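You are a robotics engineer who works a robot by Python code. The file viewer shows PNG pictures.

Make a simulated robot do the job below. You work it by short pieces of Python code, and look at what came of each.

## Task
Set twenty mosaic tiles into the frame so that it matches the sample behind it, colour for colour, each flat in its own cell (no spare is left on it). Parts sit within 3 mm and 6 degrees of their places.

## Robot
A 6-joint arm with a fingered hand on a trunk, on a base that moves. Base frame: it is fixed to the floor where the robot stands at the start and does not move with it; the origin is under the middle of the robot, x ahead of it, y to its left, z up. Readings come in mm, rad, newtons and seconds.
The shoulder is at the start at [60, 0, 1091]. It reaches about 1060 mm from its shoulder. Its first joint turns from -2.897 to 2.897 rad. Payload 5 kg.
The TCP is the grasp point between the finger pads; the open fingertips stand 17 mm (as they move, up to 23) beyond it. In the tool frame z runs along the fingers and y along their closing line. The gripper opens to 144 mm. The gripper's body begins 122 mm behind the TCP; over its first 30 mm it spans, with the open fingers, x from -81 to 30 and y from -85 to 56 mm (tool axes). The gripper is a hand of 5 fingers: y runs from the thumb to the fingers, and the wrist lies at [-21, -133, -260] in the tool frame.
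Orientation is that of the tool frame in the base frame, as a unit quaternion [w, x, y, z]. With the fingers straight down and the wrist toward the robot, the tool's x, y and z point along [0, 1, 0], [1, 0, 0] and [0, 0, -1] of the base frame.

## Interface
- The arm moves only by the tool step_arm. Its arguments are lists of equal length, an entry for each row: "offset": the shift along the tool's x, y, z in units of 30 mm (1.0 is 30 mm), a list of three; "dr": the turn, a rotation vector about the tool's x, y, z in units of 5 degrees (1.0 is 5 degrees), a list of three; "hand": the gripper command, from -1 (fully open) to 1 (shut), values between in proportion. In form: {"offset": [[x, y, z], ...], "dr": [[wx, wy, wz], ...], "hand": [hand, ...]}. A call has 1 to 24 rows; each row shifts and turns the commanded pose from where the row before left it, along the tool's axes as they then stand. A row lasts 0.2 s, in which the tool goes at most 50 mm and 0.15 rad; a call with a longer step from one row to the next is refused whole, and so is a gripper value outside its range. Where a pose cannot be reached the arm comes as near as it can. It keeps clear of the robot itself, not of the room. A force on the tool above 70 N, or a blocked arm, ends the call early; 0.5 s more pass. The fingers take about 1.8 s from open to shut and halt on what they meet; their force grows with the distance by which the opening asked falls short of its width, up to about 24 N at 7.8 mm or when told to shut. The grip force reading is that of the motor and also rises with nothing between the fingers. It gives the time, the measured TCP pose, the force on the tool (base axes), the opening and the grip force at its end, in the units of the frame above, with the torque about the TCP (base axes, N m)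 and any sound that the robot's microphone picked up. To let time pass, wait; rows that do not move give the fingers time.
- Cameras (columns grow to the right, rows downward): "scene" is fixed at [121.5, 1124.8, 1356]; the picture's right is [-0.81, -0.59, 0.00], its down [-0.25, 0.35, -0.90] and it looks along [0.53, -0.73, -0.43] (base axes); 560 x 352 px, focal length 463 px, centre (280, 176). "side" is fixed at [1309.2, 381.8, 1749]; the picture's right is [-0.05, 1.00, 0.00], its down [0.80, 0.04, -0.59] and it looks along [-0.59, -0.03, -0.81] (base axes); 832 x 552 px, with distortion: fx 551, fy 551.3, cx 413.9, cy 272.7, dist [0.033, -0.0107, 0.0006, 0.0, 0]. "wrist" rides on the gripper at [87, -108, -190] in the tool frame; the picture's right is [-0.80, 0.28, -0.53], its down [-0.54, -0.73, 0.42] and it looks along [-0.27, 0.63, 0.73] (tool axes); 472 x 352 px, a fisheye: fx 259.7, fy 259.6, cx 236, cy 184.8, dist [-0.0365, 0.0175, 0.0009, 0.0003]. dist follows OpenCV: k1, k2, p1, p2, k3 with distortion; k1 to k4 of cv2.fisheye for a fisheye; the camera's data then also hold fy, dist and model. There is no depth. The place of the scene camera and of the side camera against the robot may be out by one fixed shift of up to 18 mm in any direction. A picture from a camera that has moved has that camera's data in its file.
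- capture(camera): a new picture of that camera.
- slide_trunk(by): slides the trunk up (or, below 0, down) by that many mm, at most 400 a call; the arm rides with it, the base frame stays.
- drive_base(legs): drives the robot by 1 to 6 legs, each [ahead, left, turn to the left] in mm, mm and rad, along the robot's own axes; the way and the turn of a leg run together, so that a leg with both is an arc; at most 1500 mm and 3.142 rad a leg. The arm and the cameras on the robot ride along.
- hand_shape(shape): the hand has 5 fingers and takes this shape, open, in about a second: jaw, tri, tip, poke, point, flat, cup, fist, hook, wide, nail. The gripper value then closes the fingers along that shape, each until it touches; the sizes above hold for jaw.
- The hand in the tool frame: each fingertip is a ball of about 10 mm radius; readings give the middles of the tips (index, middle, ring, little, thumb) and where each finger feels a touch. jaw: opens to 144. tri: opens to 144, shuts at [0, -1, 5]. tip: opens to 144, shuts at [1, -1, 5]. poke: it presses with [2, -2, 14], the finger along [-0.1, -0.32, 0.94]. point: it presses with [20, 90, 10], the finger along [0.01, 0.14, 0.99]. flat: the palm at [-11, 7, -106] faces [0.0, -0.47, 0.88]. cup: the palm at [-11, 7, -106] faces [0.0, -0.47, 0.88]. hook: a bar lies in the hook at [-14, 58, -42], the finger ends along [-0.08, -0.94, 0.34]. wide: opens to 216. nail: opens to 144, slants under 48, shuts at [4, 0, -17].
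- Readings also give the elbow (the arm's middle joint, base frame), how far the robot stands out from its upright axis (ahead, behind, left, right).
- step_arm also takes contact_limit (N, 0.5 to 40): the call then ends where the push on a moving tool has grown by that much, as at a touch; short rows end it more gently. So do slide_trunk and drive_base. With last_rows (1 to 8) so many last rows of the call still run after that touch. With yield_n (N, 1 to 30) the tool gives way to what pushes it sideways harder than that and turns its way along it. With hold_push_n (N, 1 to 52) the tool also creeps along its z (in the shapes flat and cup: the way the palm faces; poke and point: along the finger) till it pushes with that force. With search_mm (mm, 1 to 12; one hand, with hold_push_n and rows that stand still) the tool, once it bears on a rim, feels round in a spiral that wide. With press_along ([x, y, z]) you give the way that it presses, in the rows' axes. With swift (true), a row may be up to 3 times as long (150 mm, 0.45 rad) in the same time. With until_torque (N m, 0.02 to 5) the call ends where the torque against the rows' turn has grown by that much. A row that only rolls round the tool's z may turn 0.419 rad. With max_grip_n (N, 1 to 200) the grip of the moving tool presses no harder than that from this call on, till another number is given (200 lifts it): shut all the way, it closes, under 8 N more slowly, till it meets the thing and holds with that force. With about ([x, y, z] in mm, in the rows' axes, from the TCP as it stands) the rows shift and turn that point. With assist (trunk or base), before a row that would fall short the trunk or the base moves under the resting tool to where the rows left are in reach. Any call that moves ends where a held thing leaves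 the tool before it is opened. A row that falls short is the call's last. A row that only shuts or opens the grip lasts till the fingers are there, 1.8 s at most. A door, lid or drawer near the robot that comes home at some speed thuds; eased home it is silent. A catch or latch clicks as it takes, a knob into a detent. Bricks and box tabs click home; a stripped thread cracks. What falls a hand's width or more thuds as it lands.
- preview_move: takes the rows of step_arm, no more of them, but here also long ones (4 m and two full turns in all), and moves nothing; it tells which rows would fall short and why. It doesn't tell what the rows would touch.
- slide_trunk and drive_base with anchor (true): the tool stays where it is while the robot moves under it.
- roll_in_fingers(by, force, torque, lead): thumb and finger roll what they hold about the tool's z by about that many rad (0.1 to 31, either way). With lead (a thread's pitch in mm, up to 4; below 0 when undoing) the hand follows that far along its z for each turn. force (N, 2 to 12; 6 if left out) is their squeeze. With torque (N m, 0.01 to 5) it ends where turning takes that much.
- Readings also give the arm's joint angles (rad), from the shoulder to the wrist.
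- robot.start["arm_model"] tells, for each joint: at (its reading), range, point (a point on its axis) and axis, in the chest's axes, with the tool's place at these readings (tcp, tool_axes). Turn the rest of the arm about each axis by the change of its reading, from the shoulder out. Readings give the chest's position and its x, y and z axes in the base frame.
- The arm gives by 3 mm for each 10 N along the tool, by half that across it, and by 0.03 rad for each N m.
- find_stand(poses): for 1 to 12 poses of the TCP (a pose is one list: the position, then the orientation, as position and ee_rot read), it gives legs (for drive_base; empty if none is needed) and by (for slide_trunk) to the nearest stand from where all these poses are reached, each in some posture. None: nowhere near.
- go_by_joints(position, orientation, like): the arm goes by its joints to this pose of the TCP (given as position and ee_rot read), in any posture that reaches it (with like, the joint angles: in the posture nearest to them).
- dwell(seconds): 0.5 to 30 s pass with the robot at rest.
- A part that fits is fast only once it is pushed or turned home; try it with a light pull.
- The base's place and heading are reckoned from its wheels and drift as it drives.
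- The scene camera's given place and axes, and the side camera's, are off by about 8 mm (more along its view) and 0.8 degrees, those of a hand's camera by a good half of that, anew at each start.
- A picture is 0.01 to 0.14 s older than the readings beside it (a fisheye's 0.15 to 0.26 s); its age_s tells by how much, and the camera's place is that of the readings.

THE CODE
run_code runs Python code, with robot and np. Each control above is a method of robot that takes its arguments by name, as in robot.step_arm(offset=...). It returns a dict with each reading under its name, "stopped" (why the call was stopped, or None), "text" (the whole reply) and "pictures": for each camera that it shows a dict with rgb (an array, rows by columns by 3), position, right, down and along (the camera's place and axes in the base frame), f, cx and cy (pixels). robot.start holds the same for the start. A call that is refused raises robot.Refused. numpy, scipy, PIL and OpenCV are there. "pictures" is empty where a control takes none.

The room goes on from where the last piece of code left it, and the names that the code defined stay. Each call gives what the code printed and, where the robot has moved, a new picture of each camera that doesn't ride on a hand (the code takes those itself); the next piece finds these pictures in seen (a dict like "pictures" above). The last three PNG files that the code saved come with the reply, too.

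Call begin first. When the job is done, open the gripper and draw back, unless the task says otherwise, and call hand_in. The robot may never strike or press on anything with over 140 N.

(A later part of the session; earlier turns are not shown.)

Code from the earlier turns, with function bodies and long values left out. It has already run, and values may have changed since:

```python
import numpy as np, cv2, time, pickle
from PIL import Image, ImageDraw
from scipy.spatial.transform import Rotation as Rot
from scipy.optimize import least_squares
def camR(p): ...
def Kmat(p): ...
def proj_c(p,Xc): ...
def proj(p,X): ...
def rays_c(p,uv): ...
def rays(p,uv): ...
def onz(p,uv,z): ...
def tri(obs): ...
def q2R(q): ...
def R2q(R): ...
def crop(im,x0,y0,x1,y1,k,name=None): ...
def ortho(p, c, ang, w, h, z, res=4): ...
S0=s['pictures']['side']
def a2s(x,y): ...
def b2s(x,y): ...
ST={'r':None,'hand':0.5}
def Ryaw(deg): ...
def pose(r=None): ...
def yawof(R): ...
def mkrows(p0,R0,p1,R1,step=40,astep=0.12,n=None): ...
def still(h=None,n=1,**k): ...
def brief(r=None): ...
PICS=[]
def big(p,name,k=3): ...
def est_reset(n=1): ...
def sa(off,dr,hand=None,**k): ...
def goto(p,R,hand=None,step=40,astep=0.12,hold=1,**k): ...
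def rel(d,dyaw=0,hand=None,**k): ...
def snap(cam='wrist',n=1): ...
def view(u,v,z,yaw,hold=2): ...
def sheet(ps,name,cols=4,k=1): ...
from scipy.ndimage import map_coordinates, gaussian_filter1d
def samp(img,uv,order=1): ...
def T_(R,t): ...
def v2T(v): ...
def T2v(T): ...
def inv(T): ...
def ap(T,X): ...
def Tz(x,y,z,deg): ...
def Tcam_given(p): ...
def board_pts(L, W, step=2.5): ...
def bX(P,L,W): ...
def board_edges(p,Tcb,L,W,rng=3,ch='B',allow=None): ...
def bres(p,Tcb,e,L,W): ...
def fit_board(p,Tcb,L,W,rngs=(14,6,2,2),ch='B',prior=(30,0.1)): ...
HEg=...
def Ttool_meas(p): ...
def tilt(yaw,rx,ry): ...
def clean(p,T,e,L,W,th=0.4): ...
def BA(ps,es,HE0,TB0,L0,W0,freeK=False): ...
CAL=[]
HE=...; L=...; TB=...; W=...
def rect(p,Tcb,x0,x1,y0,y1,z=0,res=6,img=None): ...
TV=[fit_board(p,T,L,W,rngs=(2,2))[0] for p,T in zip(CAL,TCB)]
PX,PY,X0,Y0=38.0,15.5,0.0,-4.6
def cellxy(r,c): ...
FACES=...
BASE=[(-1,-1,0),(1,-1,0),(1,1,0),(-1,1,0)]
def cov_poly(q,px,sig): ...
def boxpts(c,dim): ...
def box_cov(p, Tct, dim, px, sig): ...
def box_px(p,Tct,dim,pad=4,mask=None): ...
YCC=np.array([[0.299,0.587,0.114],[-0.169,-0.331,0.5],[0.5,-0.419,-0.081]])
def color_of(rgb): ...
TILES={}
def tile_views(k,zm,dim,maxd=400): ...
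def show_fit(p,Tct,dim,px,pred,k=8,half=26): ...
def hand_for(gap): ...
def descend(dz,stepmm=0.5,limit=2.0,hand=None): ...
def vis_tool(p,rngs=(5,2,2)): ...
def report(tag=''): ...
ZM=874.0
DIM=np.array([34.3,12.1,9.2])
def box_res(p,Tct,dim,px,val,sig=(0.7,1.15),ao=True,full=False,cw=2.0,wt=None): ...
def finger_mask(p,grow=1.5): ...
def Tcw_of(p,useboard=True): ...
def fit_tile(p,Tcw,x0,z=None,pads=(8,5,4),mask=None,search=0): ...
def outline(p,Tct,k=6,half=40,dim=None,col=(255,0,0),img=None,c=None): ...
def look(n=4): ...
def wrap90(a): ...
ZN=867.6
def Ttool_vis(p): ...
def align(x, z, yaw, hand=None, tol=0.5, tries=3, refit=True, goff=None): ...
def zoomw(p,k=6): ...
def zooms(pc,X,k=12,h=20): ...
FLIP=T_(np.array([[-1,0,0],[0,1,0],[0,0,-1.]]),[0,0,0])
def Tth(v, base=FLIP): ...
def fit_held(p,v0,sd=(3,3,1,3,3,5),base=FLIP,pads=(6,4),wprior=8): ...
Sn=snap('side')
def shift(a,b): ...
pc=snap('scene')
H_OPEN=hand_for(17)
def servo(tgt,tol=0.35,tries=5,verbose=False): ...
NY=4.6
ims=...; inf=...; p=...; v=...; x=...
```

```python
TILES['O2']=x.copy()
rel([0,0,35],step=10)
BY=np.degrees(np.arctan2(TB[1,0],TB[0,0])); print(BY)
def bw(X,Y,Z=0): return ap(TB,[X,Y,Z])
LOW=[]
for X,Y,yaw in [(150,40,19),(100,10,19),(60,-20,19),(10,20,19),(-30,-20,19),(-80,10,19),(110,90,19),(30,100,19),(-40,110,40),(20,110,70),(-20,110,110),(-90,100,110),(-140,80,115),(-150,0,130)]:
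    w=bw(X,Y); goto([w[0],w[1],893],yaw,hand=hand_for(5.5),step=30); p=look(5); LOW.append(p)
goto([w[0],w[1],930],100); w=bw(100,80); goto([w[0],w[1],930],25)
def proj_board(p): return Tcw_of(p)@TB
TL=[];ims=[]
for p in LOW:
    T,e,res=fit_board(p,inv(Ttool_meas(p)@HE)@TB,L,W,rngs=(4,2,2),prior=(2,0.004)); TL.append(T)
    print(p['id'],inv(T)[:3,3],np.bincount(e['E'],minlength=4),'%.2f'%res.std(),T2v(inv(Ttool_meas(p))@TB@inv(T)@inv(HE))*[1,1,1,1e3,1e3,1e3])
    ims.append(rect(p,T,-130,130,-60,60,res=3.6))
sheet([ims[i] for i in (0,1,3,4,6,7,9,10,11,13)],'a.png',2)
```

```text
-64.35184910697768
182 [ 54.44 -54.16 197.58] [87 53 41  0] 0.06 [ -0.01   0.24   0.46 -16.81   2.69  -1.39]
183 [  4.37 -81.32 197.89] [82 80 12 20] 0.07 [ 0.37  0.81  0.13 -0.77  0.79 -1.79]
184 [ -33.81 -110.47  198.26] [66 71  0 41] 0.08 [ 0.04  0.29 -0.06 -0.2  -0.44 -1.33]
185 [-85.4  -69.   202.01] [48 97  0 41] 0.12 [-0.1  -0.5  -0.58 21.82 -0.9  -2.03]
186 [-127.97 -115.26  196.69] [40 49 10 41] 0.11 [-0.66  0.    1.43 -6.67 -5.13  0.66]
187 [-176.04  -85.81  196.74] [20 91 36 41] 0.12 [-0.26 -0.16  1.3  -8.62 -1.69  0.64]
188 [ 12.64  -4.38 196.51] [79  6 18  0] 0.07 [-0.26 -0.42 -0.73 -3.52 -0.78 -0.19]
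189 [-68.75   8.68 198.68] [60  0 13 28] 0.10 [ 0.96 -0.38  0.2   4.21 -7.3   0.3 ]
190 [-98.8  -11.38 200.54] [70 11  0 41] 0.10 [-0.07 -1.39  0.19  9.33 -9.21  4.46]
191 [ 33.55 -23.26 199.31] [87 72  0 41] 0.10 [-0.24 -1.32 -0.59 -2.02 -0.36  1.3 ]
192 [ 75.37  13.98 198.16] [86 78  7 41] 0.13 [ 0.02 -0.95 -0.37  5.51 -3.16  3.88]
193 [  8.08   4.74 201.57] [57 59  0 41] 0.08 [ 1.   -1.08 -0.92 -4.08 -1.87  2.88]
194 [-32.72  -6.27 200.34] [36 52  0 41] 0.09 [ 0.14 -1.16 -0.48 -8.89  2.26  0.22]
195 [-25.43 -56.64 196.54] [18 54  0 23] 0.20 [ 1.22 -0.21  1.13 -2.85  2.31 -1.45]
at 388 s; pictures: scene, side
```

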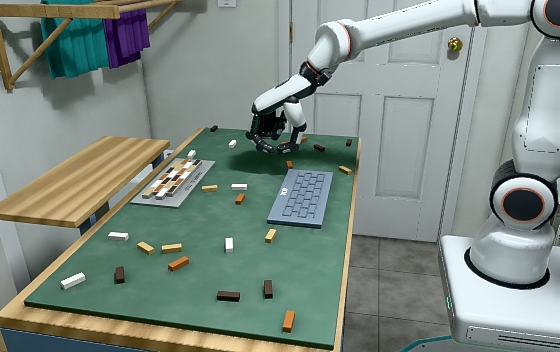

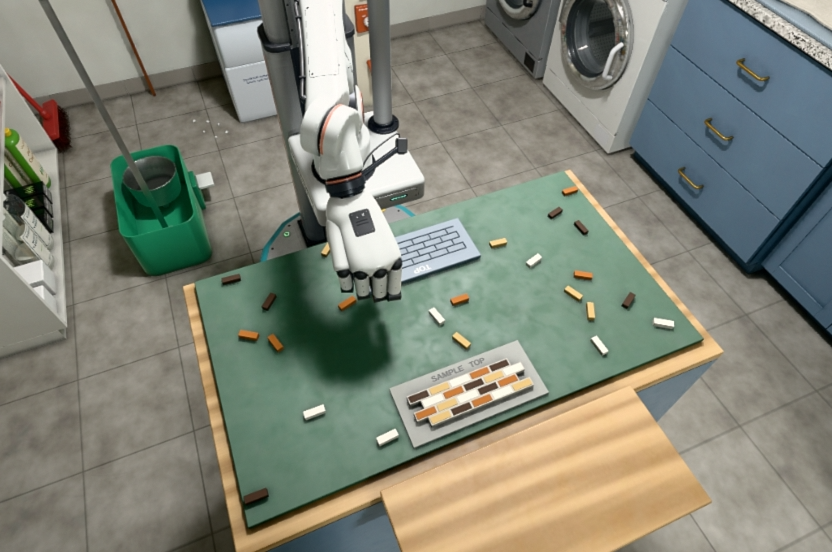

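```python
sheet([ims[i] for i in (0,1,3,4,6,7,9,10,11,13)],'low.png',2)
ps=CAL+LOW; Tinit=TV+TL
EB=[clean(p,T,board_edges(p,T,L,W,2,'B'),L,W,0.5) for p,T in zip(ps,Tinit)]
EY=[clean(p,T,board_edges(p,T,L,W,2,'Y'),L,W,0.6) for p,T in zip(ps,Tinit)]
def sub(e,k=2): return {a:b[::k] for a,b in e.items()}
def BA2(ps,es,free,sig=0.3):
    Tm=[Ttool_meas(p) for p in ps]; n=len(ps); G=22
    names=['hx','hy','hz','hrx','hry','hrz','bx','by','bz','brx','bry','brz','L','W','f','cx','cy','k1','fy','bias','biasside','k2']
    TB0=Tz(623.8,357.5,884,-64.3)
    pri=np.array([1e-3 if nm in free else 1e5 for nm in names]); 
    def blk(x,i,v):
        p=ps[i]; HE=HEg@v2T(x[:6]); TB=TB0@v2T(x[6:12]); L=248+x[12]; W=108.4+x[13]
        pp=dict(p); pp['f']=p['f']+x[14]; pp['fy']=p['fy']+x[14]+x[18]; pp['cx']=p['cx']+x[15]; pp['cy']=p['cy']+x[16]; pp['dist']=p['dist']+[x[17],x[21],0,0]
        T=inv(Tm[i]@v2T(v)@HE)@TB; C=inv(T)[:3,3]; e=es[i]
        side=np.array([C[1]>W/2,C[1]<-W/2,C[0]>L/2,C[0]<-L/2])[e['E']]
        return np.r_[(bres(pp,T,e,L,W)+x[19]+x[20]*side)/sig,v[:3]/0.5,v[3:]/0.001]
    x=np.zeros(G); V=np.zeros((n,6))
    for it in range(8):
        H=np.zeros((G+6*n,)*2); g=np.zeros(G+6*n); cost=0
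        for i in range(n):
            r0=blk(x,i,V[i]); J=np.zeros((len(r0),G+6))
            for k in range(G): d=np.zeros(G); d[k]=1e-5; J[:,k]=(blk(x+d,i,V[i])-r0)/1e-5
            for k in range(6): d=np.zeros(6); d[k]=1e-5; J[:,G+k]=(blk(x,i,V[i]+d)-r0)/1e-5
            idx=np.r_[np.arange(G),G+6*i+np.arange(6)]; H[np.ix_(idx,idx)]+=J.T@J; g[idx]+=J.T@r0; cost+=r0@r0/2
        H[np.arange(G),np.arange(G)]+=pri**2; g[:G]+=pri**2*x
        d=-np.linalg.solve(H,g); x+=d[:G]; V+=d[G:].reshape(-1,6)
        if np.abs(d).max()<1e-3: break
    sd=np.sqrt(np.diag(np.linalg.inv(H)))[:G]
    print('cost %.1f'%cost,'V',V.std(0)*[1,1,1,1e3,1e3,1e3]); print('  ',' '.join('%s=%.3f(%.3f)'%(nm,a*(57.3 if 'r' in nm else 1),b*(57.3 if 'r' in nm else 1)) for nm,a,b in zip(names,x,sd) if nm in free))
    return x,V,HEg@v2T(x[:6]),TB0@v2T(x[6:12])
base=['hx','hy','hz','hrx','hry','hrz','bx','by','bz','brz','L','W']
for nm,E_ in (('B',EB),('Y',EY)):
    print(nm,sum(len(e['q']) for e in E_))
    for fr in ([],['brx','bry'],['bias','biasside'],['f','cx','cy','k1','bias','biasside'],['f','cx','cy','k1','fy','bias','biasside','brx','bry']):
        out=BA2(ps,E_,base+fr)
```

```text
B 7372
cost 661.4 V [0.51 0.49 0.59 0.9  0.51 1.33]
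   hx=2.905(0.293) hy=-1.820(0.246) hz=3.768(0.382) hrx=-0.122(0.040) hry=0.365(0.031) hrz=0.027(0.050) bx=-0.164(0.124) by=0.074(0.123) bz=0.351(0.497) brz=-0.184(0.063) L=0.301(0.296) W=0.183(0.131)
cost 605.6 V [0.47 0.48 0.56 0.76 0.46 1.28]
   hx=1.975(0.306) hy=-2.065(0.264) hz=3.669(0.384) hrx=-0.144(0.043) hry=0.523(0.034) hrz=-0.122(0.054) bx=-0.196(0.124) by=0.037(0.123) bz=0.177(0.498) brx=0.298(0.040) bry=-0.248(0.030) brz=-0.154(0.063) L=0.288(0.297) W=0.087(0.131)
cost 618.6 V [0.48 0.45 0.56 0.8  0.53 1.24]
   hx=2.716(0.301) hy=-1.603(0.251) hz=3.603(0.384) hrx=-0.069(0.042) hry=0.423(0.032) hrz=0.034(0.050) bx=-0.138(0.124) by=0.154(0.123) bz=0.678(0.498) brz=-0.178(0.063) L=0.028(0.364) W=-0.076(0.213) bias=0.002(0.068) biasside=0.276(0.031)
cost 567.9 V [0.52 0.43 0.55 0.72 0.57 1.04]
   hx=3.191(0.369) hy=-1.041(0.293) hz=3.308(0.502) hrx=-0.218(0.051) hry=0.620(0.053) hrz=0.003(0.051) bx=-0.127(0.124) by=0.281(0.124) bz=0.757(0.502) brz=-0.139(0.064) L=0.378(0.380) W=0.250(0.249) f=0.683(0.318) cx=1.305(0.342) cy=1.190(0.253) k1=-0.002(0.000) bias=-0.177(0.096) biasside=0.334(0.039)
cost 475.4 V [0.48 0.44 0.46 0.54 0.46 0.88]
   hx=2.600(0.383) hy=-1.310(0.308) hz=3.406(0.503) hrx=0.069(0.062) hry=0.447(0.067) hrz=-0.034(0.056) bx=-0.106(0.125) by=0.225(0.124) bz=0.557(0.502) brx=0.236(0.043) bry=-0.193(0.031) brz=-0.079(0.064) L=-0.011(0.383) W=-0.140(0.254) f=-0.160(0.330) cx=-0.107(0.379) cy=-0.312(0.298) k1=-0.000(0.000) fy=0.845(0.089) bias=0.025(0.097) biasside=0.175(0.042)
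Y 7330
cost 694.1 V [0.52 0.49 0.6  0.94 0.52 1.32]
   hx=2.902(0.293) hy=-1.831(0.246) hz=3.693(0.383) hrx=-0.126(0.040) hry=0.380(0.031) hrz=0.056(0.051) bx=-0.178(0.124) by=0.055(0.123) bz=0.506(0.498) brz=-0.210(0.064) L=0.182(0.296) W=0.038(0.131)
cost 633.1 V [0.48 0.48 0.56 0.79 0.43 1.28]
   hx=1.939(0.306) hy=-2.058(0.264) hz=3.596(0.384) hrx=-0.139(0.044) hry=0.539(0.034) hrz=-0.107(0.055) bx=-0.213(0.124) by=0.020(0.123) bz=0.306(0.498) brx=0.325(0.041) bry=-0.256(0.030) brz=-0.166(0.064) L=0.174(0.297) W=-0.063(0.131)
cost 655.5 V [0.48 0.46 0.56 0.84 0.54 1.24]
   hx=2.670(0.301) hy=-1.592(0.251) hz=3.561(0.384) hrx=-0.067(0.042) hry=0.440(0.033) hrz=0.054(0.051) bx=-0.155(0.124) by=0.132(0.123) bz=0.787(0.499) brz=-0.194(0.064) L=-0.195(0.365) W=-0.300(0.214) bias=0.041(0.069) biasside=0.260(0.032)
cost 608.0 V [0.52 0.44 0.56 0.75 0.61 1.05]
   hx=3.168(0.370) hy=-1.083(0.293) hz=3.310(0.504) hrx=-0.198(0.051) hry=0.645(0.054) hrz=0.029(0.051) bx=-0.142(0.124) by=0.261(0.124) bz=0.874(0.502) brz=-0.161(0.065) L=0.139(0.382) W=0.011(0.252) f=0.626(0.321) cx=1.350(0.344) cy=1.056(0.255) k1=-0.002(0.000) bias=-0.132(0.097) biasside=0.322(0.040)
cost 501.8 V [0.49 0.45 0.47 0.54 0.39 0.89]
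   hx=2.533(0.383) hy=-1.339(0.309) hz=3.473(0.505) hrx=0.131(0.063) hry=0.451(0.068) hrz=0.001(0.057) bx=-0.126(0.125) by=0.191(0.124) bz=0.670(0.502) brx=0.267(0.044) bry=-0.199(0.031) brz=-0.099(0.065) L=-0.359(0.386) W=-0.484(0.257) f=-0.373(0.334) cx=-0.226(0.382) cy=-0.621(0.301) k1=0.000(0.000) fy=0.932(0.090) bias=0.122(0.099) biasside=0.132(0.043)
at 388 s; pictures: none, as the robot has not moved
```

```python
xg,V,HE,TB=BA2(ps,EB,base+['fy','biasside','brx','bry'])
L,W=248+xg[12],108.4+xg[13]; DFY=xg[18]; BSIDE=xg[20]
print(HE[:3,3],TB[:3,3],L,W,DFY,BSIDE)
for p in PICS:
    if p['cam']=='wrist' and 'fixed' not in p: p['fy']=p['fy']+DFY; p['fixed']=1
_snap=snap
lib8=r'''
def snap(cam='wrist',n=1):
    p=_snap(cam,n)
    if cam=='wrist': p['fy']=p['fy']+DFY; p['fixed']=1
    return p
def bres2(p,T,e):
    C=inv(T)[:3,3]; side=np.array([C[1]>W/2,C[1]<-W/2,C[0]>L/2,C[0]<-L/2])[e['E']]
    return bres(p,T,e,L,W)+BSIDE*side
def locate(p,rngs=(4,2),TBw=None):
    # tool pose in the world from the frame's edges, with the readings as a prior
    TBw=TB if TBw is None else TBw
    Tm=Ttool_meas(p); v=np.zeros(6); Tof=lambda v: inv(Tm@v2T(v)@HE)@TBw
    for rng in rngs:
        e=board_edges(p,Tof(v),L,W,rng,'B')
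        if len(e['q']) and p.get('tips') is not None:
            m=finger_mask(p,3); k=~m[e['q'][:,1].astype(int),e['q'][:,0].astype(int)]; e={a:b[k] for a,b in e.items()}
        if len(e['q'])<15: p['nb']=np.zeros(4,int); p['rms']=0; p['Tt']=Tm; return Tm
        for it in range(3):
            r0=bres2(p,Tof(v),e); w=1/np.sqrt(1+(r0/(0.25 if it or rng<3 else 2))**2)
            v=least_squares(lambda v: np.r_[bres2(p,Tof(v),e)*w/0.3,v[:3]/0.8,v[3:5]/0.0009,v[5]/0.002],v,method='lm').x
    p['nb']=np.bincount(e['E'],minlength=4); p['rms']=float(np.std(bres2(p,Tof(v),e))); p['Tt']=Tm@v2T(v); p['dv']=v
    return p['Tt']
def Tcw_of(p,useboard=True):
    if not useboard: return inv(Ttool_meas(p)@HE)
    if 'Tt' not in p: locate(p)
    return inv(p['Tt']@HE)
def vis_tool(p):
    Tcw_of(p); return p['Tt']
def report(tag=''):
    r=still(None,4); p=snap(); Tv=vis_tool(p)
    print(tag,'vis',Tv[:3,3],'yaw %.2f'%yawof(Tv),p['nb'],'F',r['mean force'],'gap',r['finger_gap'],'ff',r['finger_force'])
    return p
'''
open('lib8.py','w').write(lib8); exec(lib8)
TL=[Tcw_of(p)@TB for p in LOW]; TV=[Tcw_of(p)@TB for p in CAL]
for p in LOW: print(p['nb'],'%.2f'%p['rms'],p['dv']*[1,1,1,1e3,1e3,1e3])
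ims=[rect(p,T,-130,130,-60,60,res=3.4) for p,T in zip(LOW,TL)]
sheet([ims[i] for i in (0,1,3,4,6,7,10,11)],'low.png',2)
```

```text
cost 476.8 V [0.48 0.45 0.46 0.54 0.46 0.9 ]
   hx=2.599(0.310) hy=-1.231(0.269) hz=3.250(0.384) hrx=0.017(0.045) hry=0.463(0.035) hrz=-0.049(0.054) bx=-0.113(0.124) by=0.213(0.123) bz=0.536(0.498) brx=0.235(0.041) bry=-0.195(0.030) brz=-0.074(0.064) L=0.041(0.298) W=-0.080(0.133) fy=0.805(0.059) biasside=0.164(0.031)
[  84.71 -103.96 -190.05] [623.94 357.69 884.54] 248.04063722016406 108.31994005589617 0.8054588061997554 0.16418022534260554
[87 54 41  0] 0.08 [ 0.45  0.61  0.34 -0.32 -0.24  0.06]
[82 80  6 20] 0.07 [ 0.58  1.03  0.07 -0.21  0.03 -0.62]
[64 69  0 41] 0.06 [ 0.25  0.68  0.06 -0.11  0.01 -0.96]
[47 97  0 41] 0.13 [ 0.28 -0.27  0.18  0.17 -0.13 -0.63]
[39 31  0 41] 0.07 [-0.35  0.13  0.69  0.09 -0.25  0.06]
[16 90  2 41] 0.12 [ 0.24 -0.02  0.35 -0.07  0.26  1.33]
[76  6 12  0] 0.06 [-0.18 -0.05 -0.5   0.04  0.07  0.14]
[57  0 10 28] 0.09 [ 0.59 -0.17 -0.53  0.13 -0.13 -0.21]
[62 11  0 41] 0.11 [ 0.04 -0.94  0.05  0.18 -0.09  1.92]
[87 71  0 41] 0.10 [-0.   -0.51 -0.14 -0.22 -0.15  1.47]
[86 78  7 41] 0.10 [-0.12 -0.64  0.15  0.98 -0.32  2.11]
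[57 59  0 41] 0.09 [ 0.89 -0.08 -0.33 -0.45  0.08  1.25]
[36 52  0 41] 0.13 [ 0.   -0.29  0.03 -0.49  0.31 -0.85]
[14 54  0 21] 0.13 [ 1.14  0.19  0.83 -0.07  0.12 -2.5 ]
at 388 s; pictures: low.png
```

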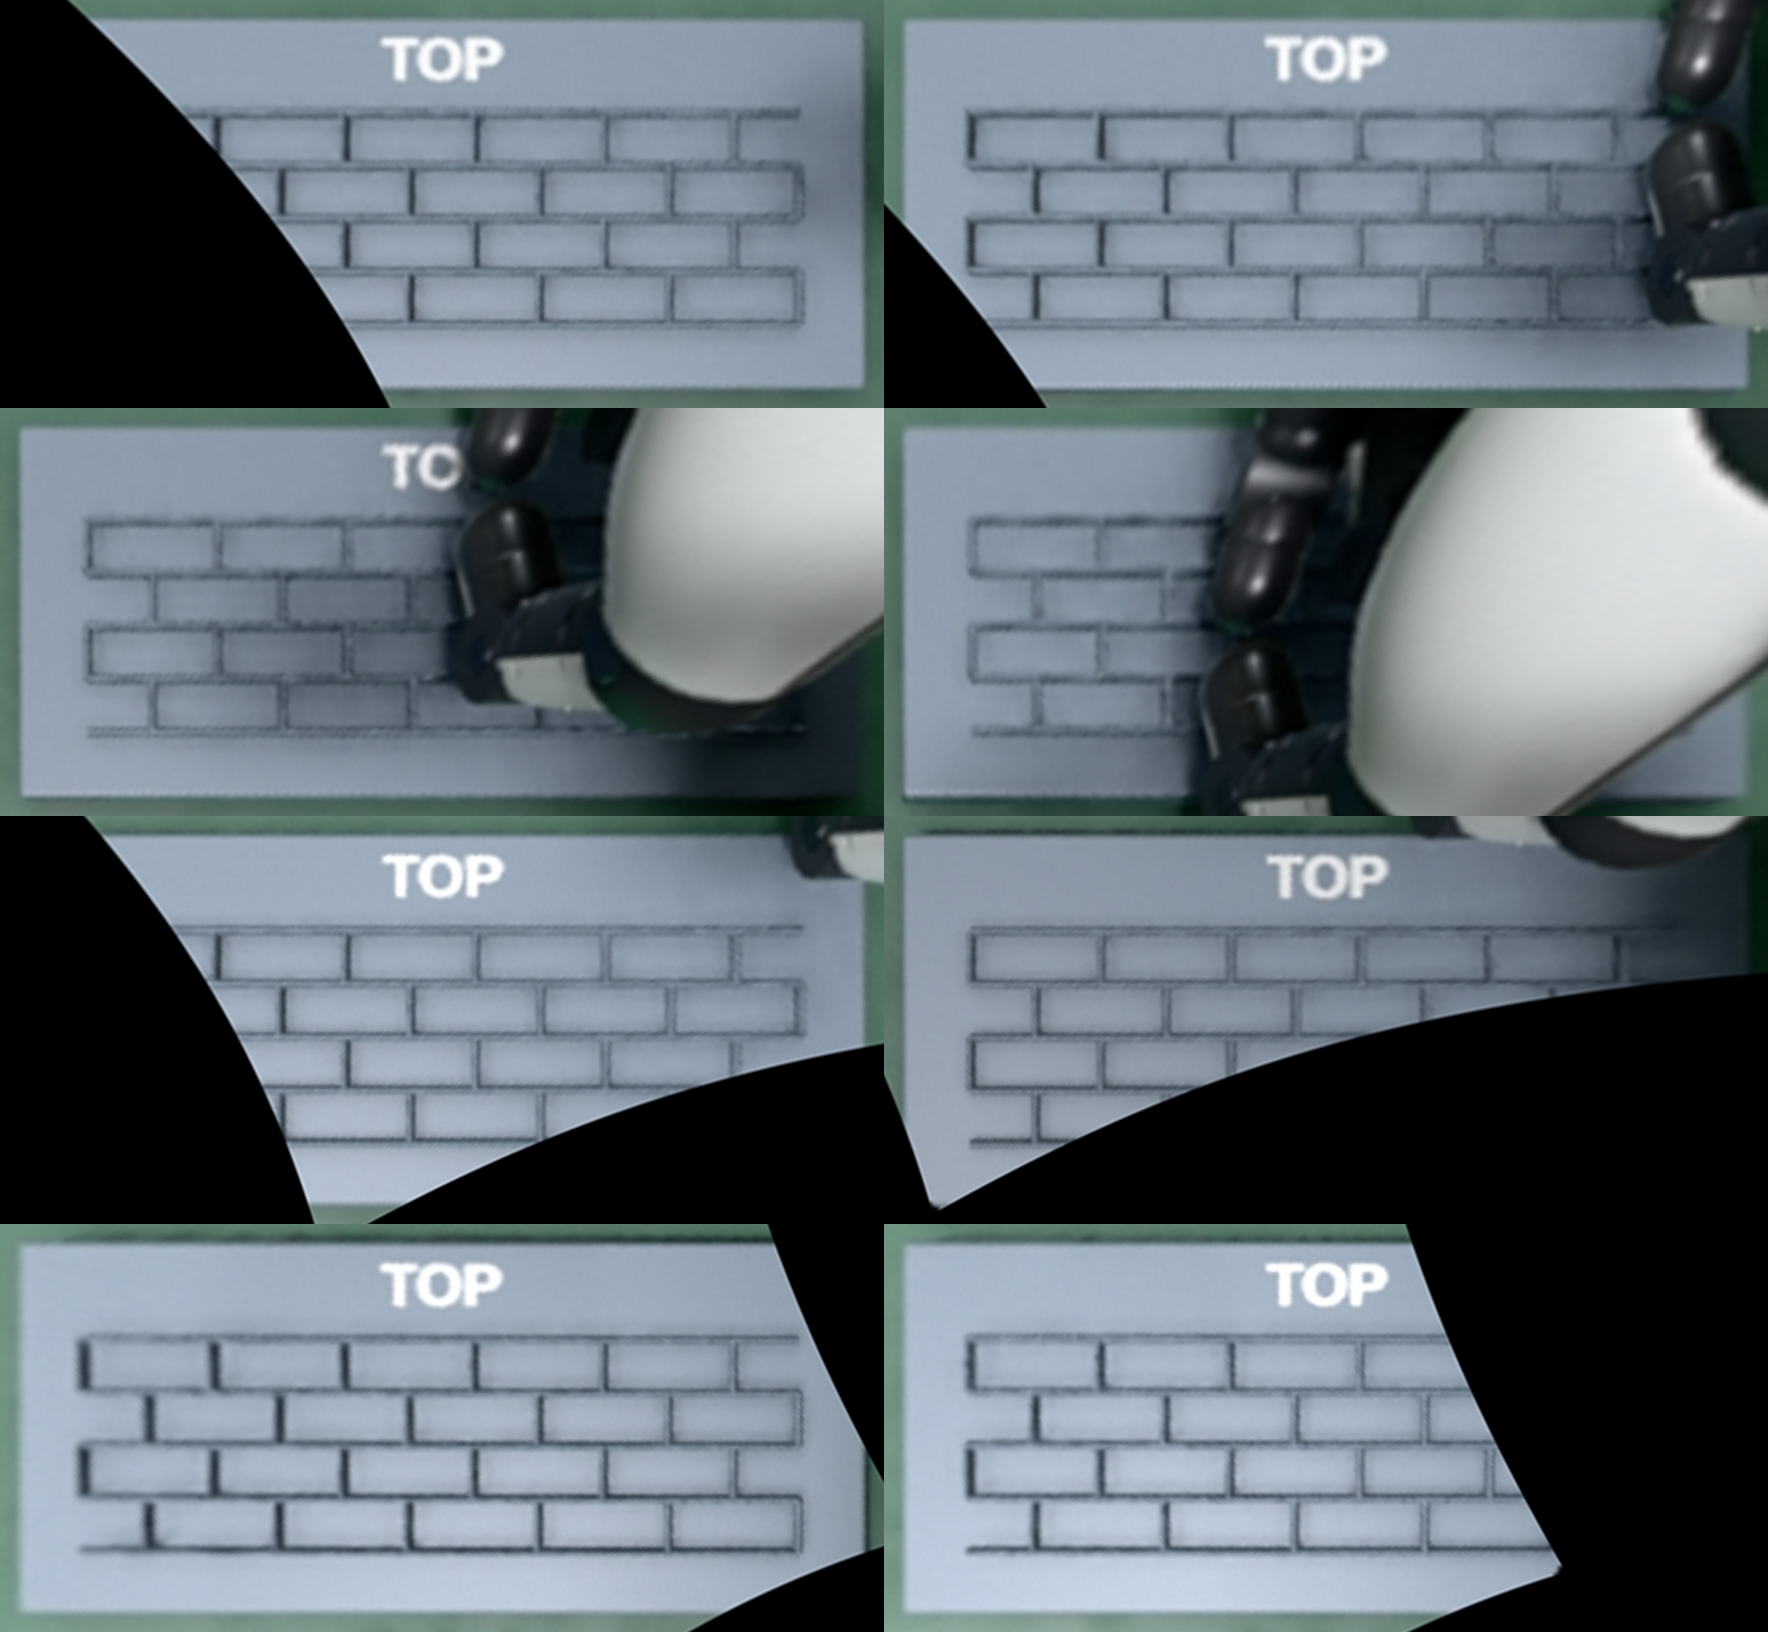

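```python
s_=np.arange(-5,5.01,0.1)
def collect(views):
    RX=[];RY=[]
    for p,T in views:
        g=(p['rgb'].astype(np.float32)@YCC[0]).astype(np.float32); C=inv(T)[:3,3]; m=finger_mask(p,4)
        from scipy.ndimage import spline_filter
        gs=spline_filter(g,3)
        def meas(X):
            uv=proj_c(p,ap(T,X.reshape(-1,3)))
            if uv.min()<3 or uv[:,0].max()>468 or uv[:,1].max()>348 or m[uv[:,1].astype(int),uv[:,0].astype(int)].any(): return None
            pr=map_coordinates(gs,[uv[:,1],uv[:,0]],order=3,prefilter=False).reshape(X.shape[:2]).mean(0); a,b=pr[:8].mean(),pr[-8:].mean()
            if min(a,b)<110 or abs(a-b)>10: return None
            return pr/np.linspace(a,b,len(s_))
        for r_ in range(4):
            for c in range(6):
                x,y=cellxy(r_,c)-[PX/2,0]
                q=meas(np.array([[[x+a,y+t,0] for a in s_] for t in np.arange(-3.5,3.6,.5)]))
                if q is not None: RX.append((x,(C[0]-x)/C[2],p['id'],q))
        for r_ in range(5):
            for k in range(11):
                y=Y0+(2-r_)*PY; x=(k-5)*PX/2
                q=meas(np.array([[[x+t,y+a,0] for a in s_] for t in np.arange(-5,5.1,.5)]))
                if q is not None: RY.append((y-Y0,(C[1]-y)/C[2],p['id'],q))
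    return RX,RY
RX,RY=collect(list(zip(LOW,TL)))
def plot(RR,groups):
    im=np.full((800,900,3),255,np.uint8)
    for v in range(-5,6): cv2.line(im,(450+v*80,0),(450+v*80,800),(200,200,200) if v else (0,0,0),1)
    for j,(lab,sel) in enumerate(groups):
        Q=[q for t in RR if sel(t) for q in [t[3]]]
        if len(Q)<2: continue
        q=np.mean(Q,0); pts=np.c_[450+s_*80,30+j*60+(1-q)*250].astype(np.int32)
        cv2.polylines(im,[pts],False,[(200,0,0),(0,130,0),(0,0,200)][j%3],2); cv2.putText(im,'%s n%d'%(lab,len(Q)),(0,25+j*60),0,0.5,(0,0,0))
    return im
gr=[('%.2f'%(lo+.05),lambda t,lo=lo: lo<=t[1]<lo+.1) for lo in np.arange(-0.5,0.6,0.1)]
Image.fromarray(np.hstack([plot(RX,gr),plot(RY,gr)])).save('a.png')
gx=[('%.0f'%x,lambda t,x=x: abs(t[0]-x)<5 and abs(t[1])<0.13) for x in np.arange(-5.5,5.6,1)*19]
gy=[('%.0f'%y,lambda t,y=y: abs(t[0]-y)<5 and abs(t[1])<0.1) for y in np.arange(-2,3)*15.5]+[('%.0f'%y,lambda t,y=y: abs(t[0]-y)<5 and -0.4<t[1]<-0.25) for y in np.arange(-2,3)*15.5]
Image.fromarray(np.hstack([plot(RX,gx),plot(RY,gy)])).save('b.png')
```

```text
at 388 s; pictures: a.png, b.png
```

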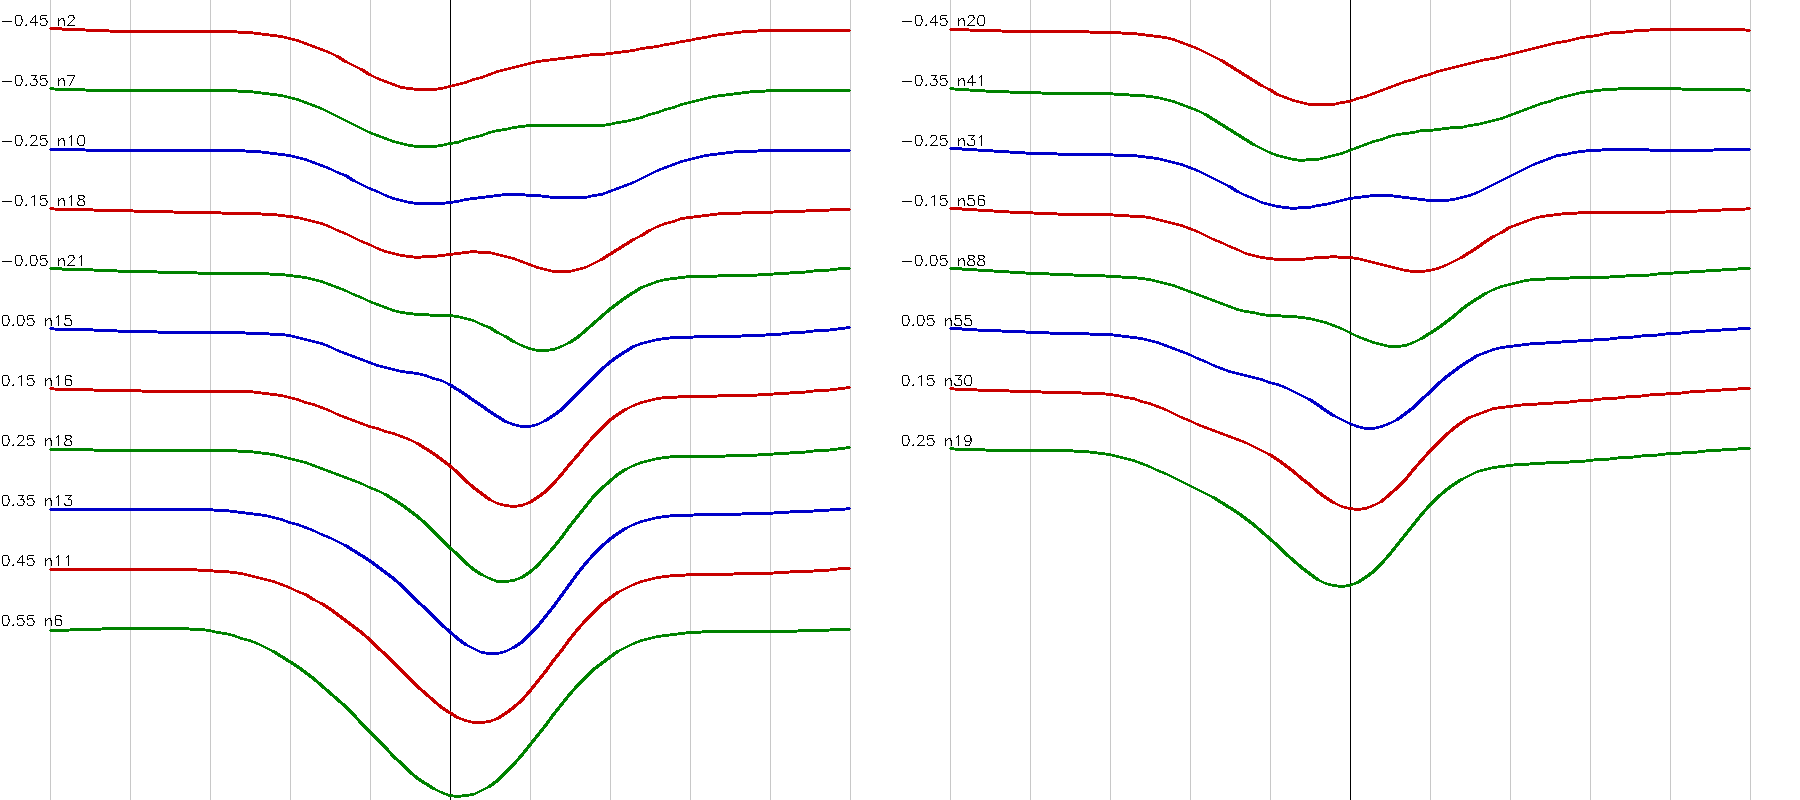

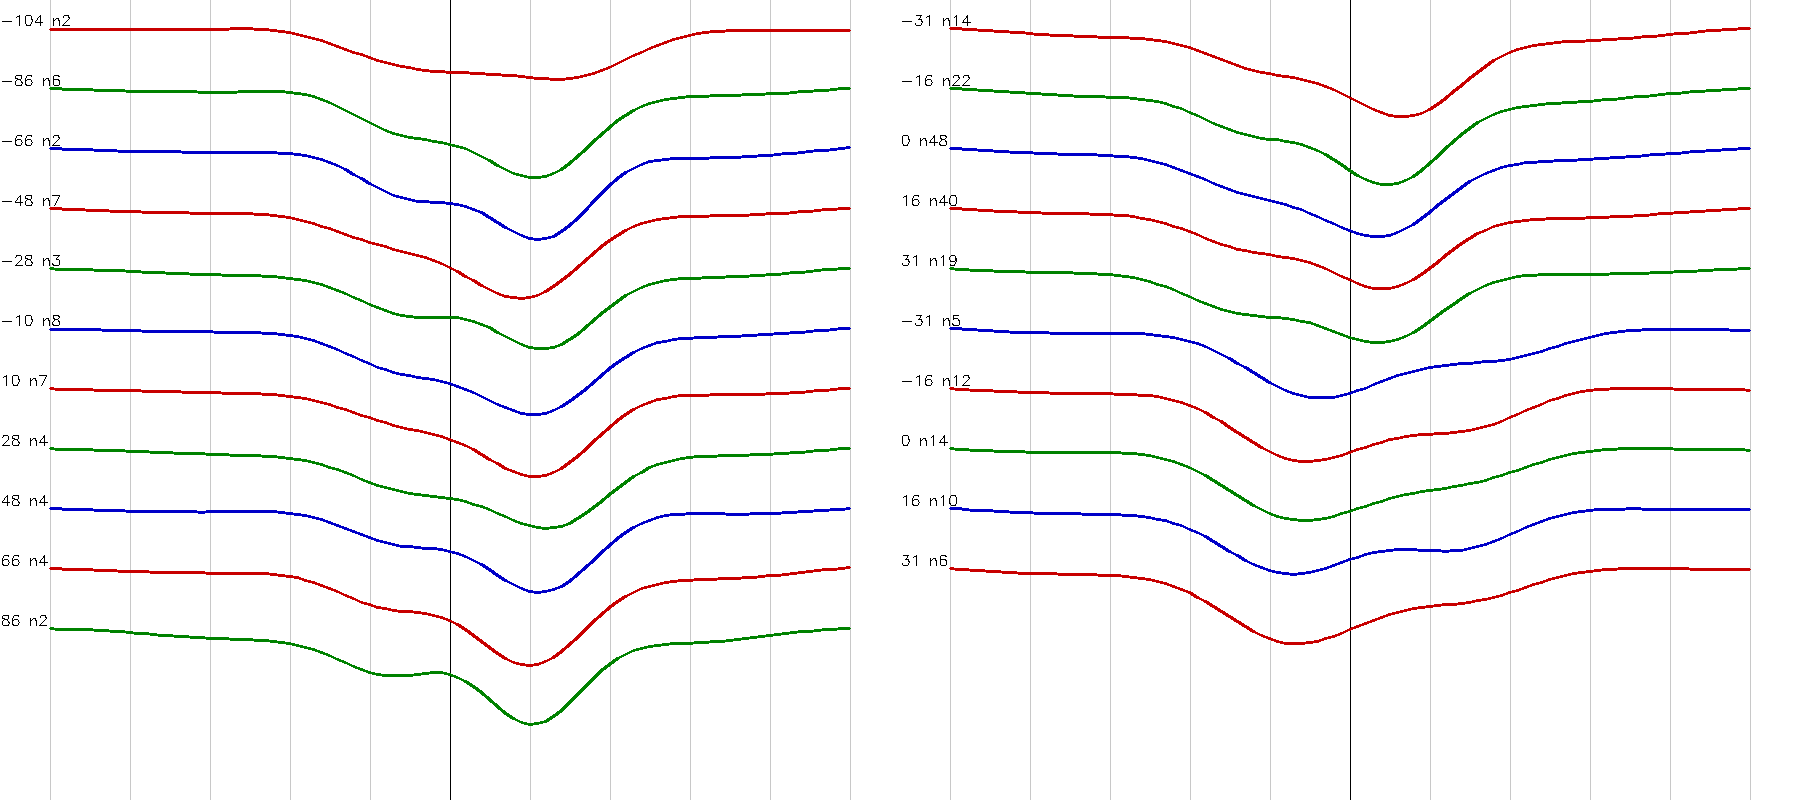

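```python
PX,PY,X0,Y0=37.98,15.44,0.1,-4.9
def w2b(x):
    X=ap(inv(TB),[x[0],x[1],874]); return np.array([X[0],X[1],wrap90(x[2]-np.degrees(np.arctan2(TB[1,0],TB[0,0])))])
TLB={k:w2b(v) for k,v in TILES.items()}
for k,v in TLB.items(): print(k,v)
def views_b(k,pics,maxd=330):
    out=[]
    for p in pics:
        T=Tcw_of(p)@TB
        if min(p['nb'][:2])<20 or max(p['nb'][2:])<20: continue
        Tct=T@Tz(*TLB[k][:2],-10,TLB[k][2]); q=proj_c(p,ap(Tct,boxpts(BASE+FACES[0][1],DIM)))
        if q.min()<10 or q[:,0].max()>460 or q[:,1].max()>340 or Tct[2,3]<50 or np.linalg.norm(Tct[:3,3])>maxd: continue
        if finger_mask(p,5)[q[:,1].astype(int),q[:,0].astype(int)].any(): continue
        out.append((p,T))
    return out
def sh(p,d): pp=dict(p); pp['cx']=p['cx']+d[0]; pp['cy']=p['cy']+d[1]; return pp
for k in ['O3','W2','Y2','Y1']:
    vs=views_b(k,CAL+LOW,400)
    x=np.r_[TLB[k][:2],-1,TLB[k][2],DIM,np.zeros(2*len(vs))]
    TT_=lambda T,x: T@Tz(x[0],x[1],x[2]-x[6],x[3])
    for pad in (6,4):
        D=[box_px(sh(p,x[7+2*i:9+2*i]),TT_(T,x),x[4:7],pad,finger_mask(p)) for i,(p,T) in enumerate(vs)]
        f=lambda x: np.concatenate([box_res(sh(p,x[7+2*i:9+2*i]),TT_(T,x),x[4:7],*D[i]) for i,(p,T) in enumerate(vs)]+[x[7:]*20])
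        so=least_squares(f,x,method='lm',max_nfev=8*len(x)); x=so.x
    print(k,len(vs),'x,y,top,yaw',x[:4],'dim',x[4:7],'rms %.2f'%so.fun.std(),'shift %.2f'%x[7:].std())
```

```text
D0 [353.   -77.63   0.29]
D1 [296.83   1.59  49.26]
D2 [395.31 339.39  -2.51]
D3 [-322.57    8.54   24.05]
D4 [-351.81   64.31  -88.9 ]
D5 [-335.41  254.54   34.53]
O0 [348.17  58.82 -33.58]
O1 [306.73  92.9  -72.65]
O2 [160.84  59.23  17.21]
O3 [-40.71 132.82  -0.63]
O4 [-386.35  -35.12   -0.03]
O5 [-288.93  172.29  -33.13]
Y0 [157.44 -80.11  46.34]
Y1 [-172.55   34.46   -4.93]
Y2 [ -5.7  214.43 -66.04]
Y3 [-247.97  201.78  -65.9 ]
Y4 [-255.61  249.65   62.09]
W0 [278.4  245.51  -0.1 ]
W1 [180.37 330.5    4.44]
W2 [ 15.34 148.35 -77.03]
W3 [-217.68  104.03   18.12]
W4 [-230.05  316.92  -86.67]
W5 [-365.12  321.22  -33.63]
O3 21 x,y,top,yaw [-40.1  133.02  -3.55  -1.01] dim [34.32 12.07  8.02] rms 2.64 shift 0.15
W2 18 x,y,top,yaw [ 15.66 149.63  -2.64 -77.09] dim [34.87 12.52  8.41] rms 3.20 shift 0.22
Y2 12 x,y,top,yaw [ -4.27 215.23  -4.34 -66.25] dim [34.78 12.12  7.79] rms 3.17 shift 0.21
Y1 20 x,y,top,yaw [-173.93   36.15   -2.91   -5.13] dim [34.89 12.15  8.44] rms 3.47 shift 0.24
at 388 s; pictures: none, as the robot has not moved
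```

```python
lib9=r'''
iTB=inv(TB)
def Rb(yaw): return TB[:3,:3]@Ryaw(yaw+90)      # yaw 0: tool y along the frame's +Y
def gob(X,yaw,**k): return goto(ap(TB,X),Rb(yaw),**k)
def relb(d,dyaw=0,**k): return rel(TB[:3,:3]@np.array(d,float),dyaw,**k)
def Tb_tool(p): return iTB@vis_tool(p)
def yawb(T): return yawof(T)-90
def curb(): return ap(iTB,ST['p'])
'''
open('lib9.py','w').write(lib9); exec(lib9)
DIM=np.array([34.6,12.1,8.1])
def probe(X,Y,Zguess,yaw,tag):
    gob([X,Y,Zguess+14],yaw,step=25); gob([X,Y,Zguess+2.5],yaw,step=5); out=[]
    for i in range(16):
        relb([0,0,-0.5]); r=still(None,5); p=snap(); T=Tb_tool(p); F=r['mean force'][2]
        out.append((T[2,3],F))
        if F>3.2: break
    print(tag,p['nb'],T[:2,3],' '.join('%.2f/%.1f'%o for o in out))
    gob([X,Y,Zguess+20],yaw,step=8); return out
still(hand_for(1.5),6)
x=TLB['O2']
R=Ryaw(x[2]-6+90); c=np.array([x[0],x[1],0])-R@np.array([0.5,-1,0])
o1=probe(c[0],c[1],-3.2-6.4,x[2]-6,'tile')
o2=probe(158,22,-11.3-6.4,-6,'mat')
o3=probe(95,41,-6.4,-6,'board')
o4=probe(-60,41,-6.4,-6,'board left')
print(ST['r']['finger_gap'])
```

```text
tile [97 43 41 12] [160.64  60.75] -6.35/-0.1 -7.00/0.1 -6.99/-0.2 -8.57/0.8 -8.59/0.9 -8.59/0.4 -8.86/1.2 -9.12/2.3 -9.30/3.6
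mat [91 51 41  0] [157.62  23.21] -14.11/2.2 -14.31/3.5
board [81 58 11  9] [94.31 41.75] -4.26/-0.0 -4.80/-0.2 -5.69/0.3 -5.68/-0.0 -6.08/-0.0 -6.78/3.0 -6.79/2.9 -6.98/4.8
board left [19 21  7 41] [-59.93  40.8 ] -5.96/0.0 -6.36/1.4 -6.56/3.0 -6.52/3.4
0.0
at 441 s; pictures: scene, side
```

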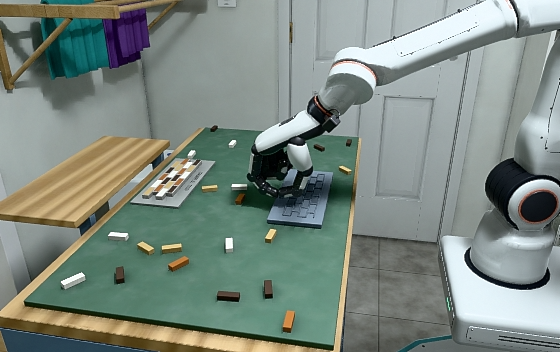

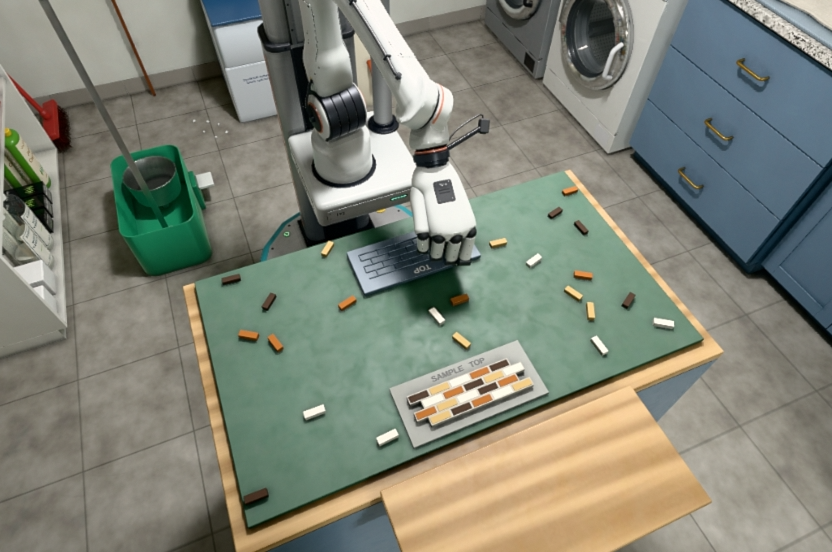

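```python
for p in PICS:
    if p['cam']=='wrist' and p['tcp'][2]<868.5 and abs(p['tcp'][0]-750)<5 and p['gap']>20:
        print(p['id'],Tb_tool(p)[:3,3],p['gap'])
gob([-60,41,60],-6,step=20)
gob([75,250,70],0,hand=H_OPEN); ps1=look(5)
gob([110,300,60],10); ps2=look(5)
T=Tcw_of(ps2)@TB
o=rect(ps2,T,-130,170,240,390,z=0,res=4)[::-1,::-1]
T=Tcw_of(ps1)@TB
o1=rect(ps1,T,-130,170,240,390,z=0,res=4)[::-1,::-1]
sheet([o,o1],'a.png',1)
```

```text
116 [165.18  60.8  -17.99] 23.6
117 [166.3   61.08 -18.05] 24.9
118 [165.55  60.63 -18.2 ] 23.7
119 [165.4   61.54 -18.6 ] 24.8
120 [165.42  62.6  -18.98] 24.1
121 [165.39  62.3  -18.49] 24.2
at 448 s; pictures: scene, side, a.png
```

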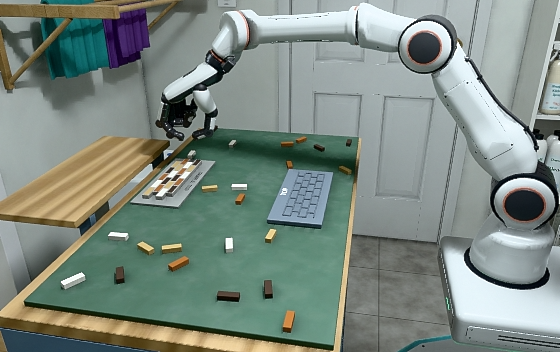

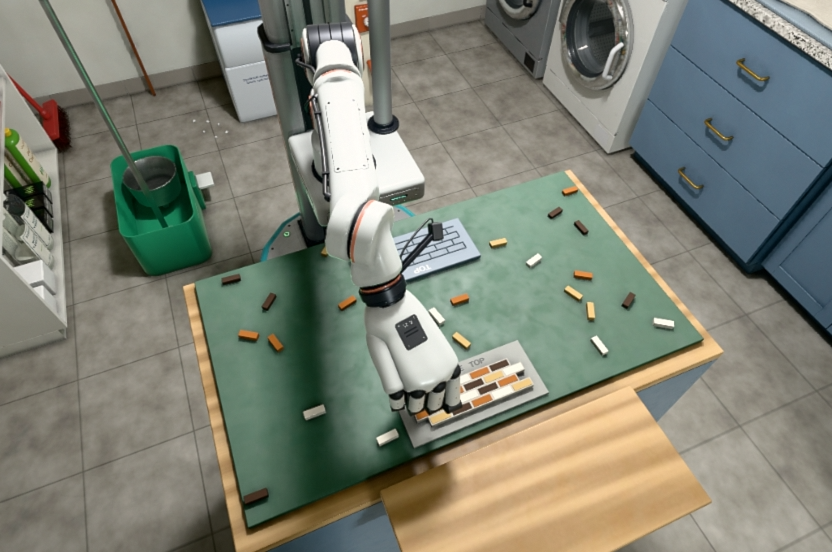

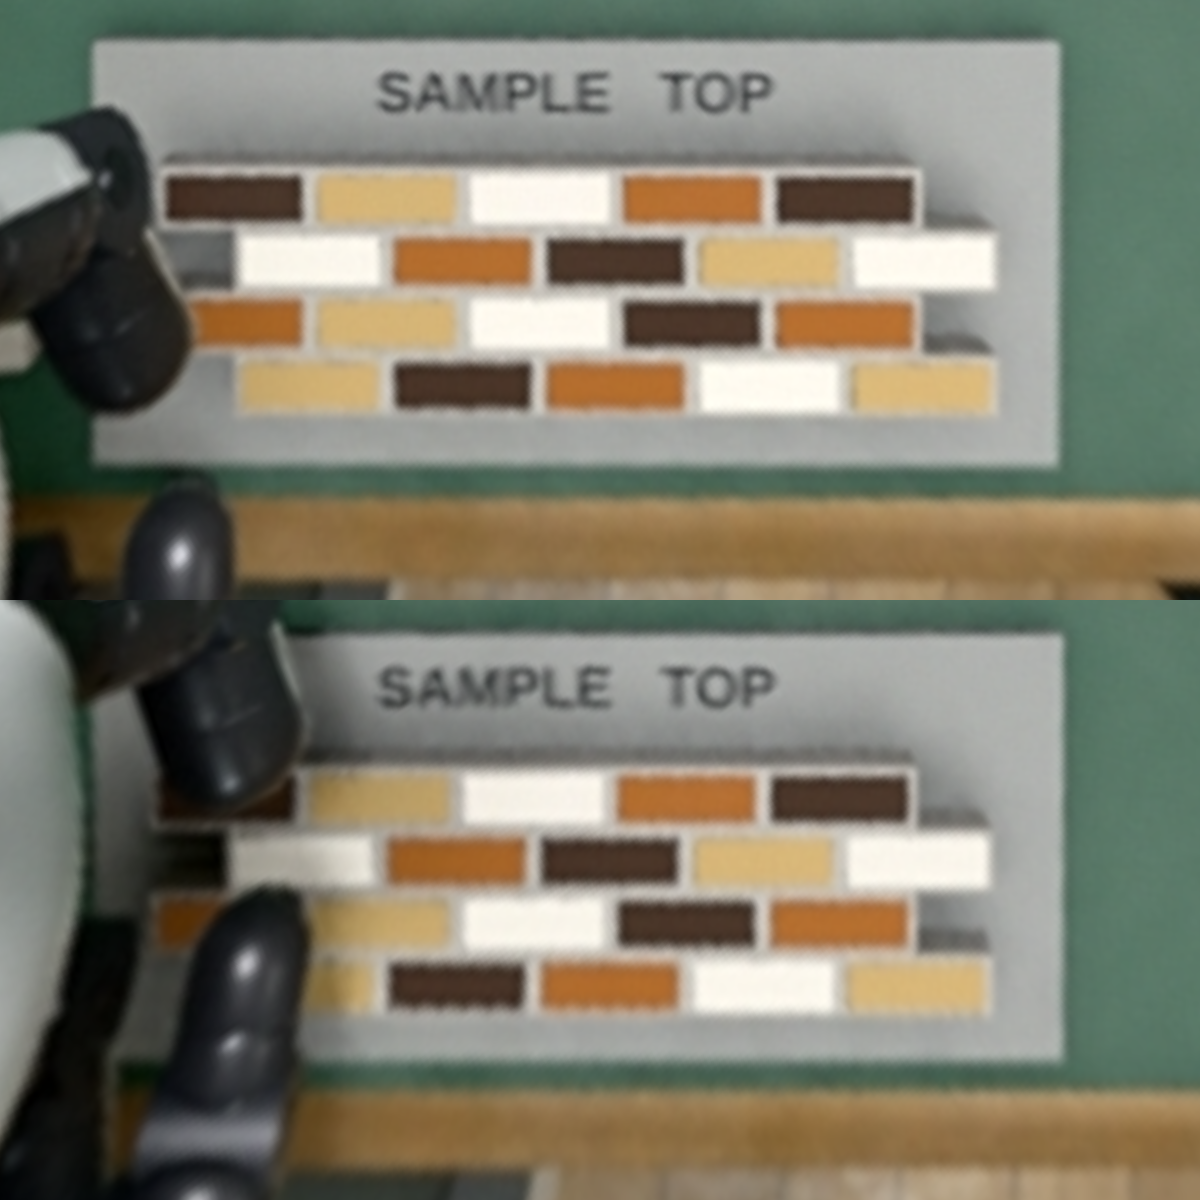

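```python
lib10=r'''
PATTERN=['DYWOD','WODYW','OYWDO','YDOWY']
ZT=-2.35; TH=9.3; ZNAIL=-6.3; DIM=np.array([34.6,12.1,8.4]); NY=6.5; GOFF=np.array([0.8,-0.8,0])
def Tcb_of(p): return Tcw_of(p)@TB
def Ttile(x,top): return Tz(x[0],x[1],top-DIM[2],x[2])
def fit_b(p,x,top=None,**k):
    top=ZT if top is None else top
    return fit_tile(p,Tcb_of(p),x,z=top-DIM[2],**k)
def ov(p,x,top=None,k=5): return outline(p,Tcb_of(p)@Ttile(x,ZT if top is None else top),k=k,half=36)
def servob(tgt,yaw,tol,tries=8,gain=0.8,yawtol=0.6,errfun=None,first=None):
    # bring the TCP to tgt (frame coordinates), checked by the wrist camera
    tol=np.array(tol,float)
    for i in range(tries):
        p=look(4) if (first is None or i) else first; T=Tb_tool(p)
        if errfun: e,ey=errfun(p,T)
        else: e=np.array(tgt)-T[:3,3]; ey=yaw-yawb(T)
        lo=1+0.08*max(0,i-4)
        ok=np.abs(e/tol).max()<lo and abs(ey)<yawtol*lo
        if ok or i==tries-1: break
        d=np.where(np.abs(e)>0.5*tol,e*np.where(np.abs(e)>1.5,1,gain),0)
        relb(d,ey if abs(ey)>0.5*yawtol else 0,step=3)
    return p,T,e,ey,i+1,ok
def grasp_pose(x,h):
    yaw=x[2]-NY; c=np.array([x[0],x[1],ZT-TH+h+ZNAIL])-Ryaw(yaw+90)@GOFF
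    return c,yaw
def held_fit(p,v0,ao=False):
    return fit_held(p,v0,sd=(5,5,0.01,0.01,0.01,10))
def regrip(x,h=6.5,force=3):
    c,yaw=grasp_pose(x,h)
    if np.linalg.norm(curb()[:2]-c[:2])>4:
        gob(c+[0,0,14],yaw,hand=hand_for(20),step=25)
    gob(c+[0,0,1],yaw,hand=hand_for(20),step=5)
    p=look(4); x,inf=fit_b(p,x); c,yaw=grasp_pose(x,h)
    p,T,e,ey,n,ok=servob(c,yaw,(0.9,0.6,0.3),tries=14,yawtol=1.5,first=p)
    x,inf=fit_b(p,x,pads=(4,))
    still(1.0,9,max_grip_n=force); p1=look(3); T=Tb_tool(p1)
    x,inf=fit_b(p1,x,pads=(6,4)); top=ap(inv(T),[x[0],x[1],ZT]); v=np.r_[top,0,0,x[2]-yawb(T)]
    r=ST['r']; print('regrip n',n,'h %.2f'%(T[2,3]-ZNAIL-ZT+TH),'v',v,'rms %.1f'%inf['rms'],'gap',r['finger_gap'],'ff',r['finger_force'],'F',r['mean force'],p1['nb'])
    relb([0,0,6],step=1.5); relb([0,0,22],step=6); p2=look(4)
    v2,inf2=held_fit(p2,v); r=ST['r']; print('  lifted v',v2,'rms %.1f'%inf2['rms'],'gap',r['finger_gap'],'ff',r['finger_force'],r.get('touch'))
    return v,v2,p1,p2,x
'''
open('lib10.py','w').write(lib10); exec(lib10)
gob([160,120,50],0)
v,v2,p1,p2,x=regrip(TLB['O2'])
for p in (p1,p2): print(fit_held(p,v,sd=(5,5,0.01,10,10,10))[0])
sheet([ov(p1,x),outline(p2,inv(HE)@Tth(v2),k=5,half=36)],'a.png',2)
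```

```text
regrip n 6 h 6.31 v [ 0.22 -1.52 -9.29  0.    0.    8.23] rms 3.4 gap 3.3 ff 3.0 F [-0.17, 0.46, 0.74] [97 42 41 11]
  lifted v [ 0.3  -1.72 -9.29  0.    0.    8.15] rms 5.5 gap 3.1 ff 2.8 [[-1.1, 4.6, -6.0], None, None, None, [0.7, -8.3, -6.3]]
[ 0.27 -1.6  -9.29  1.17  0.09  8.17]
[ 0.22 -1.9  -9.29  3.35  1.    8.33]
at 466 s; pictures: scene, side, a.png
```

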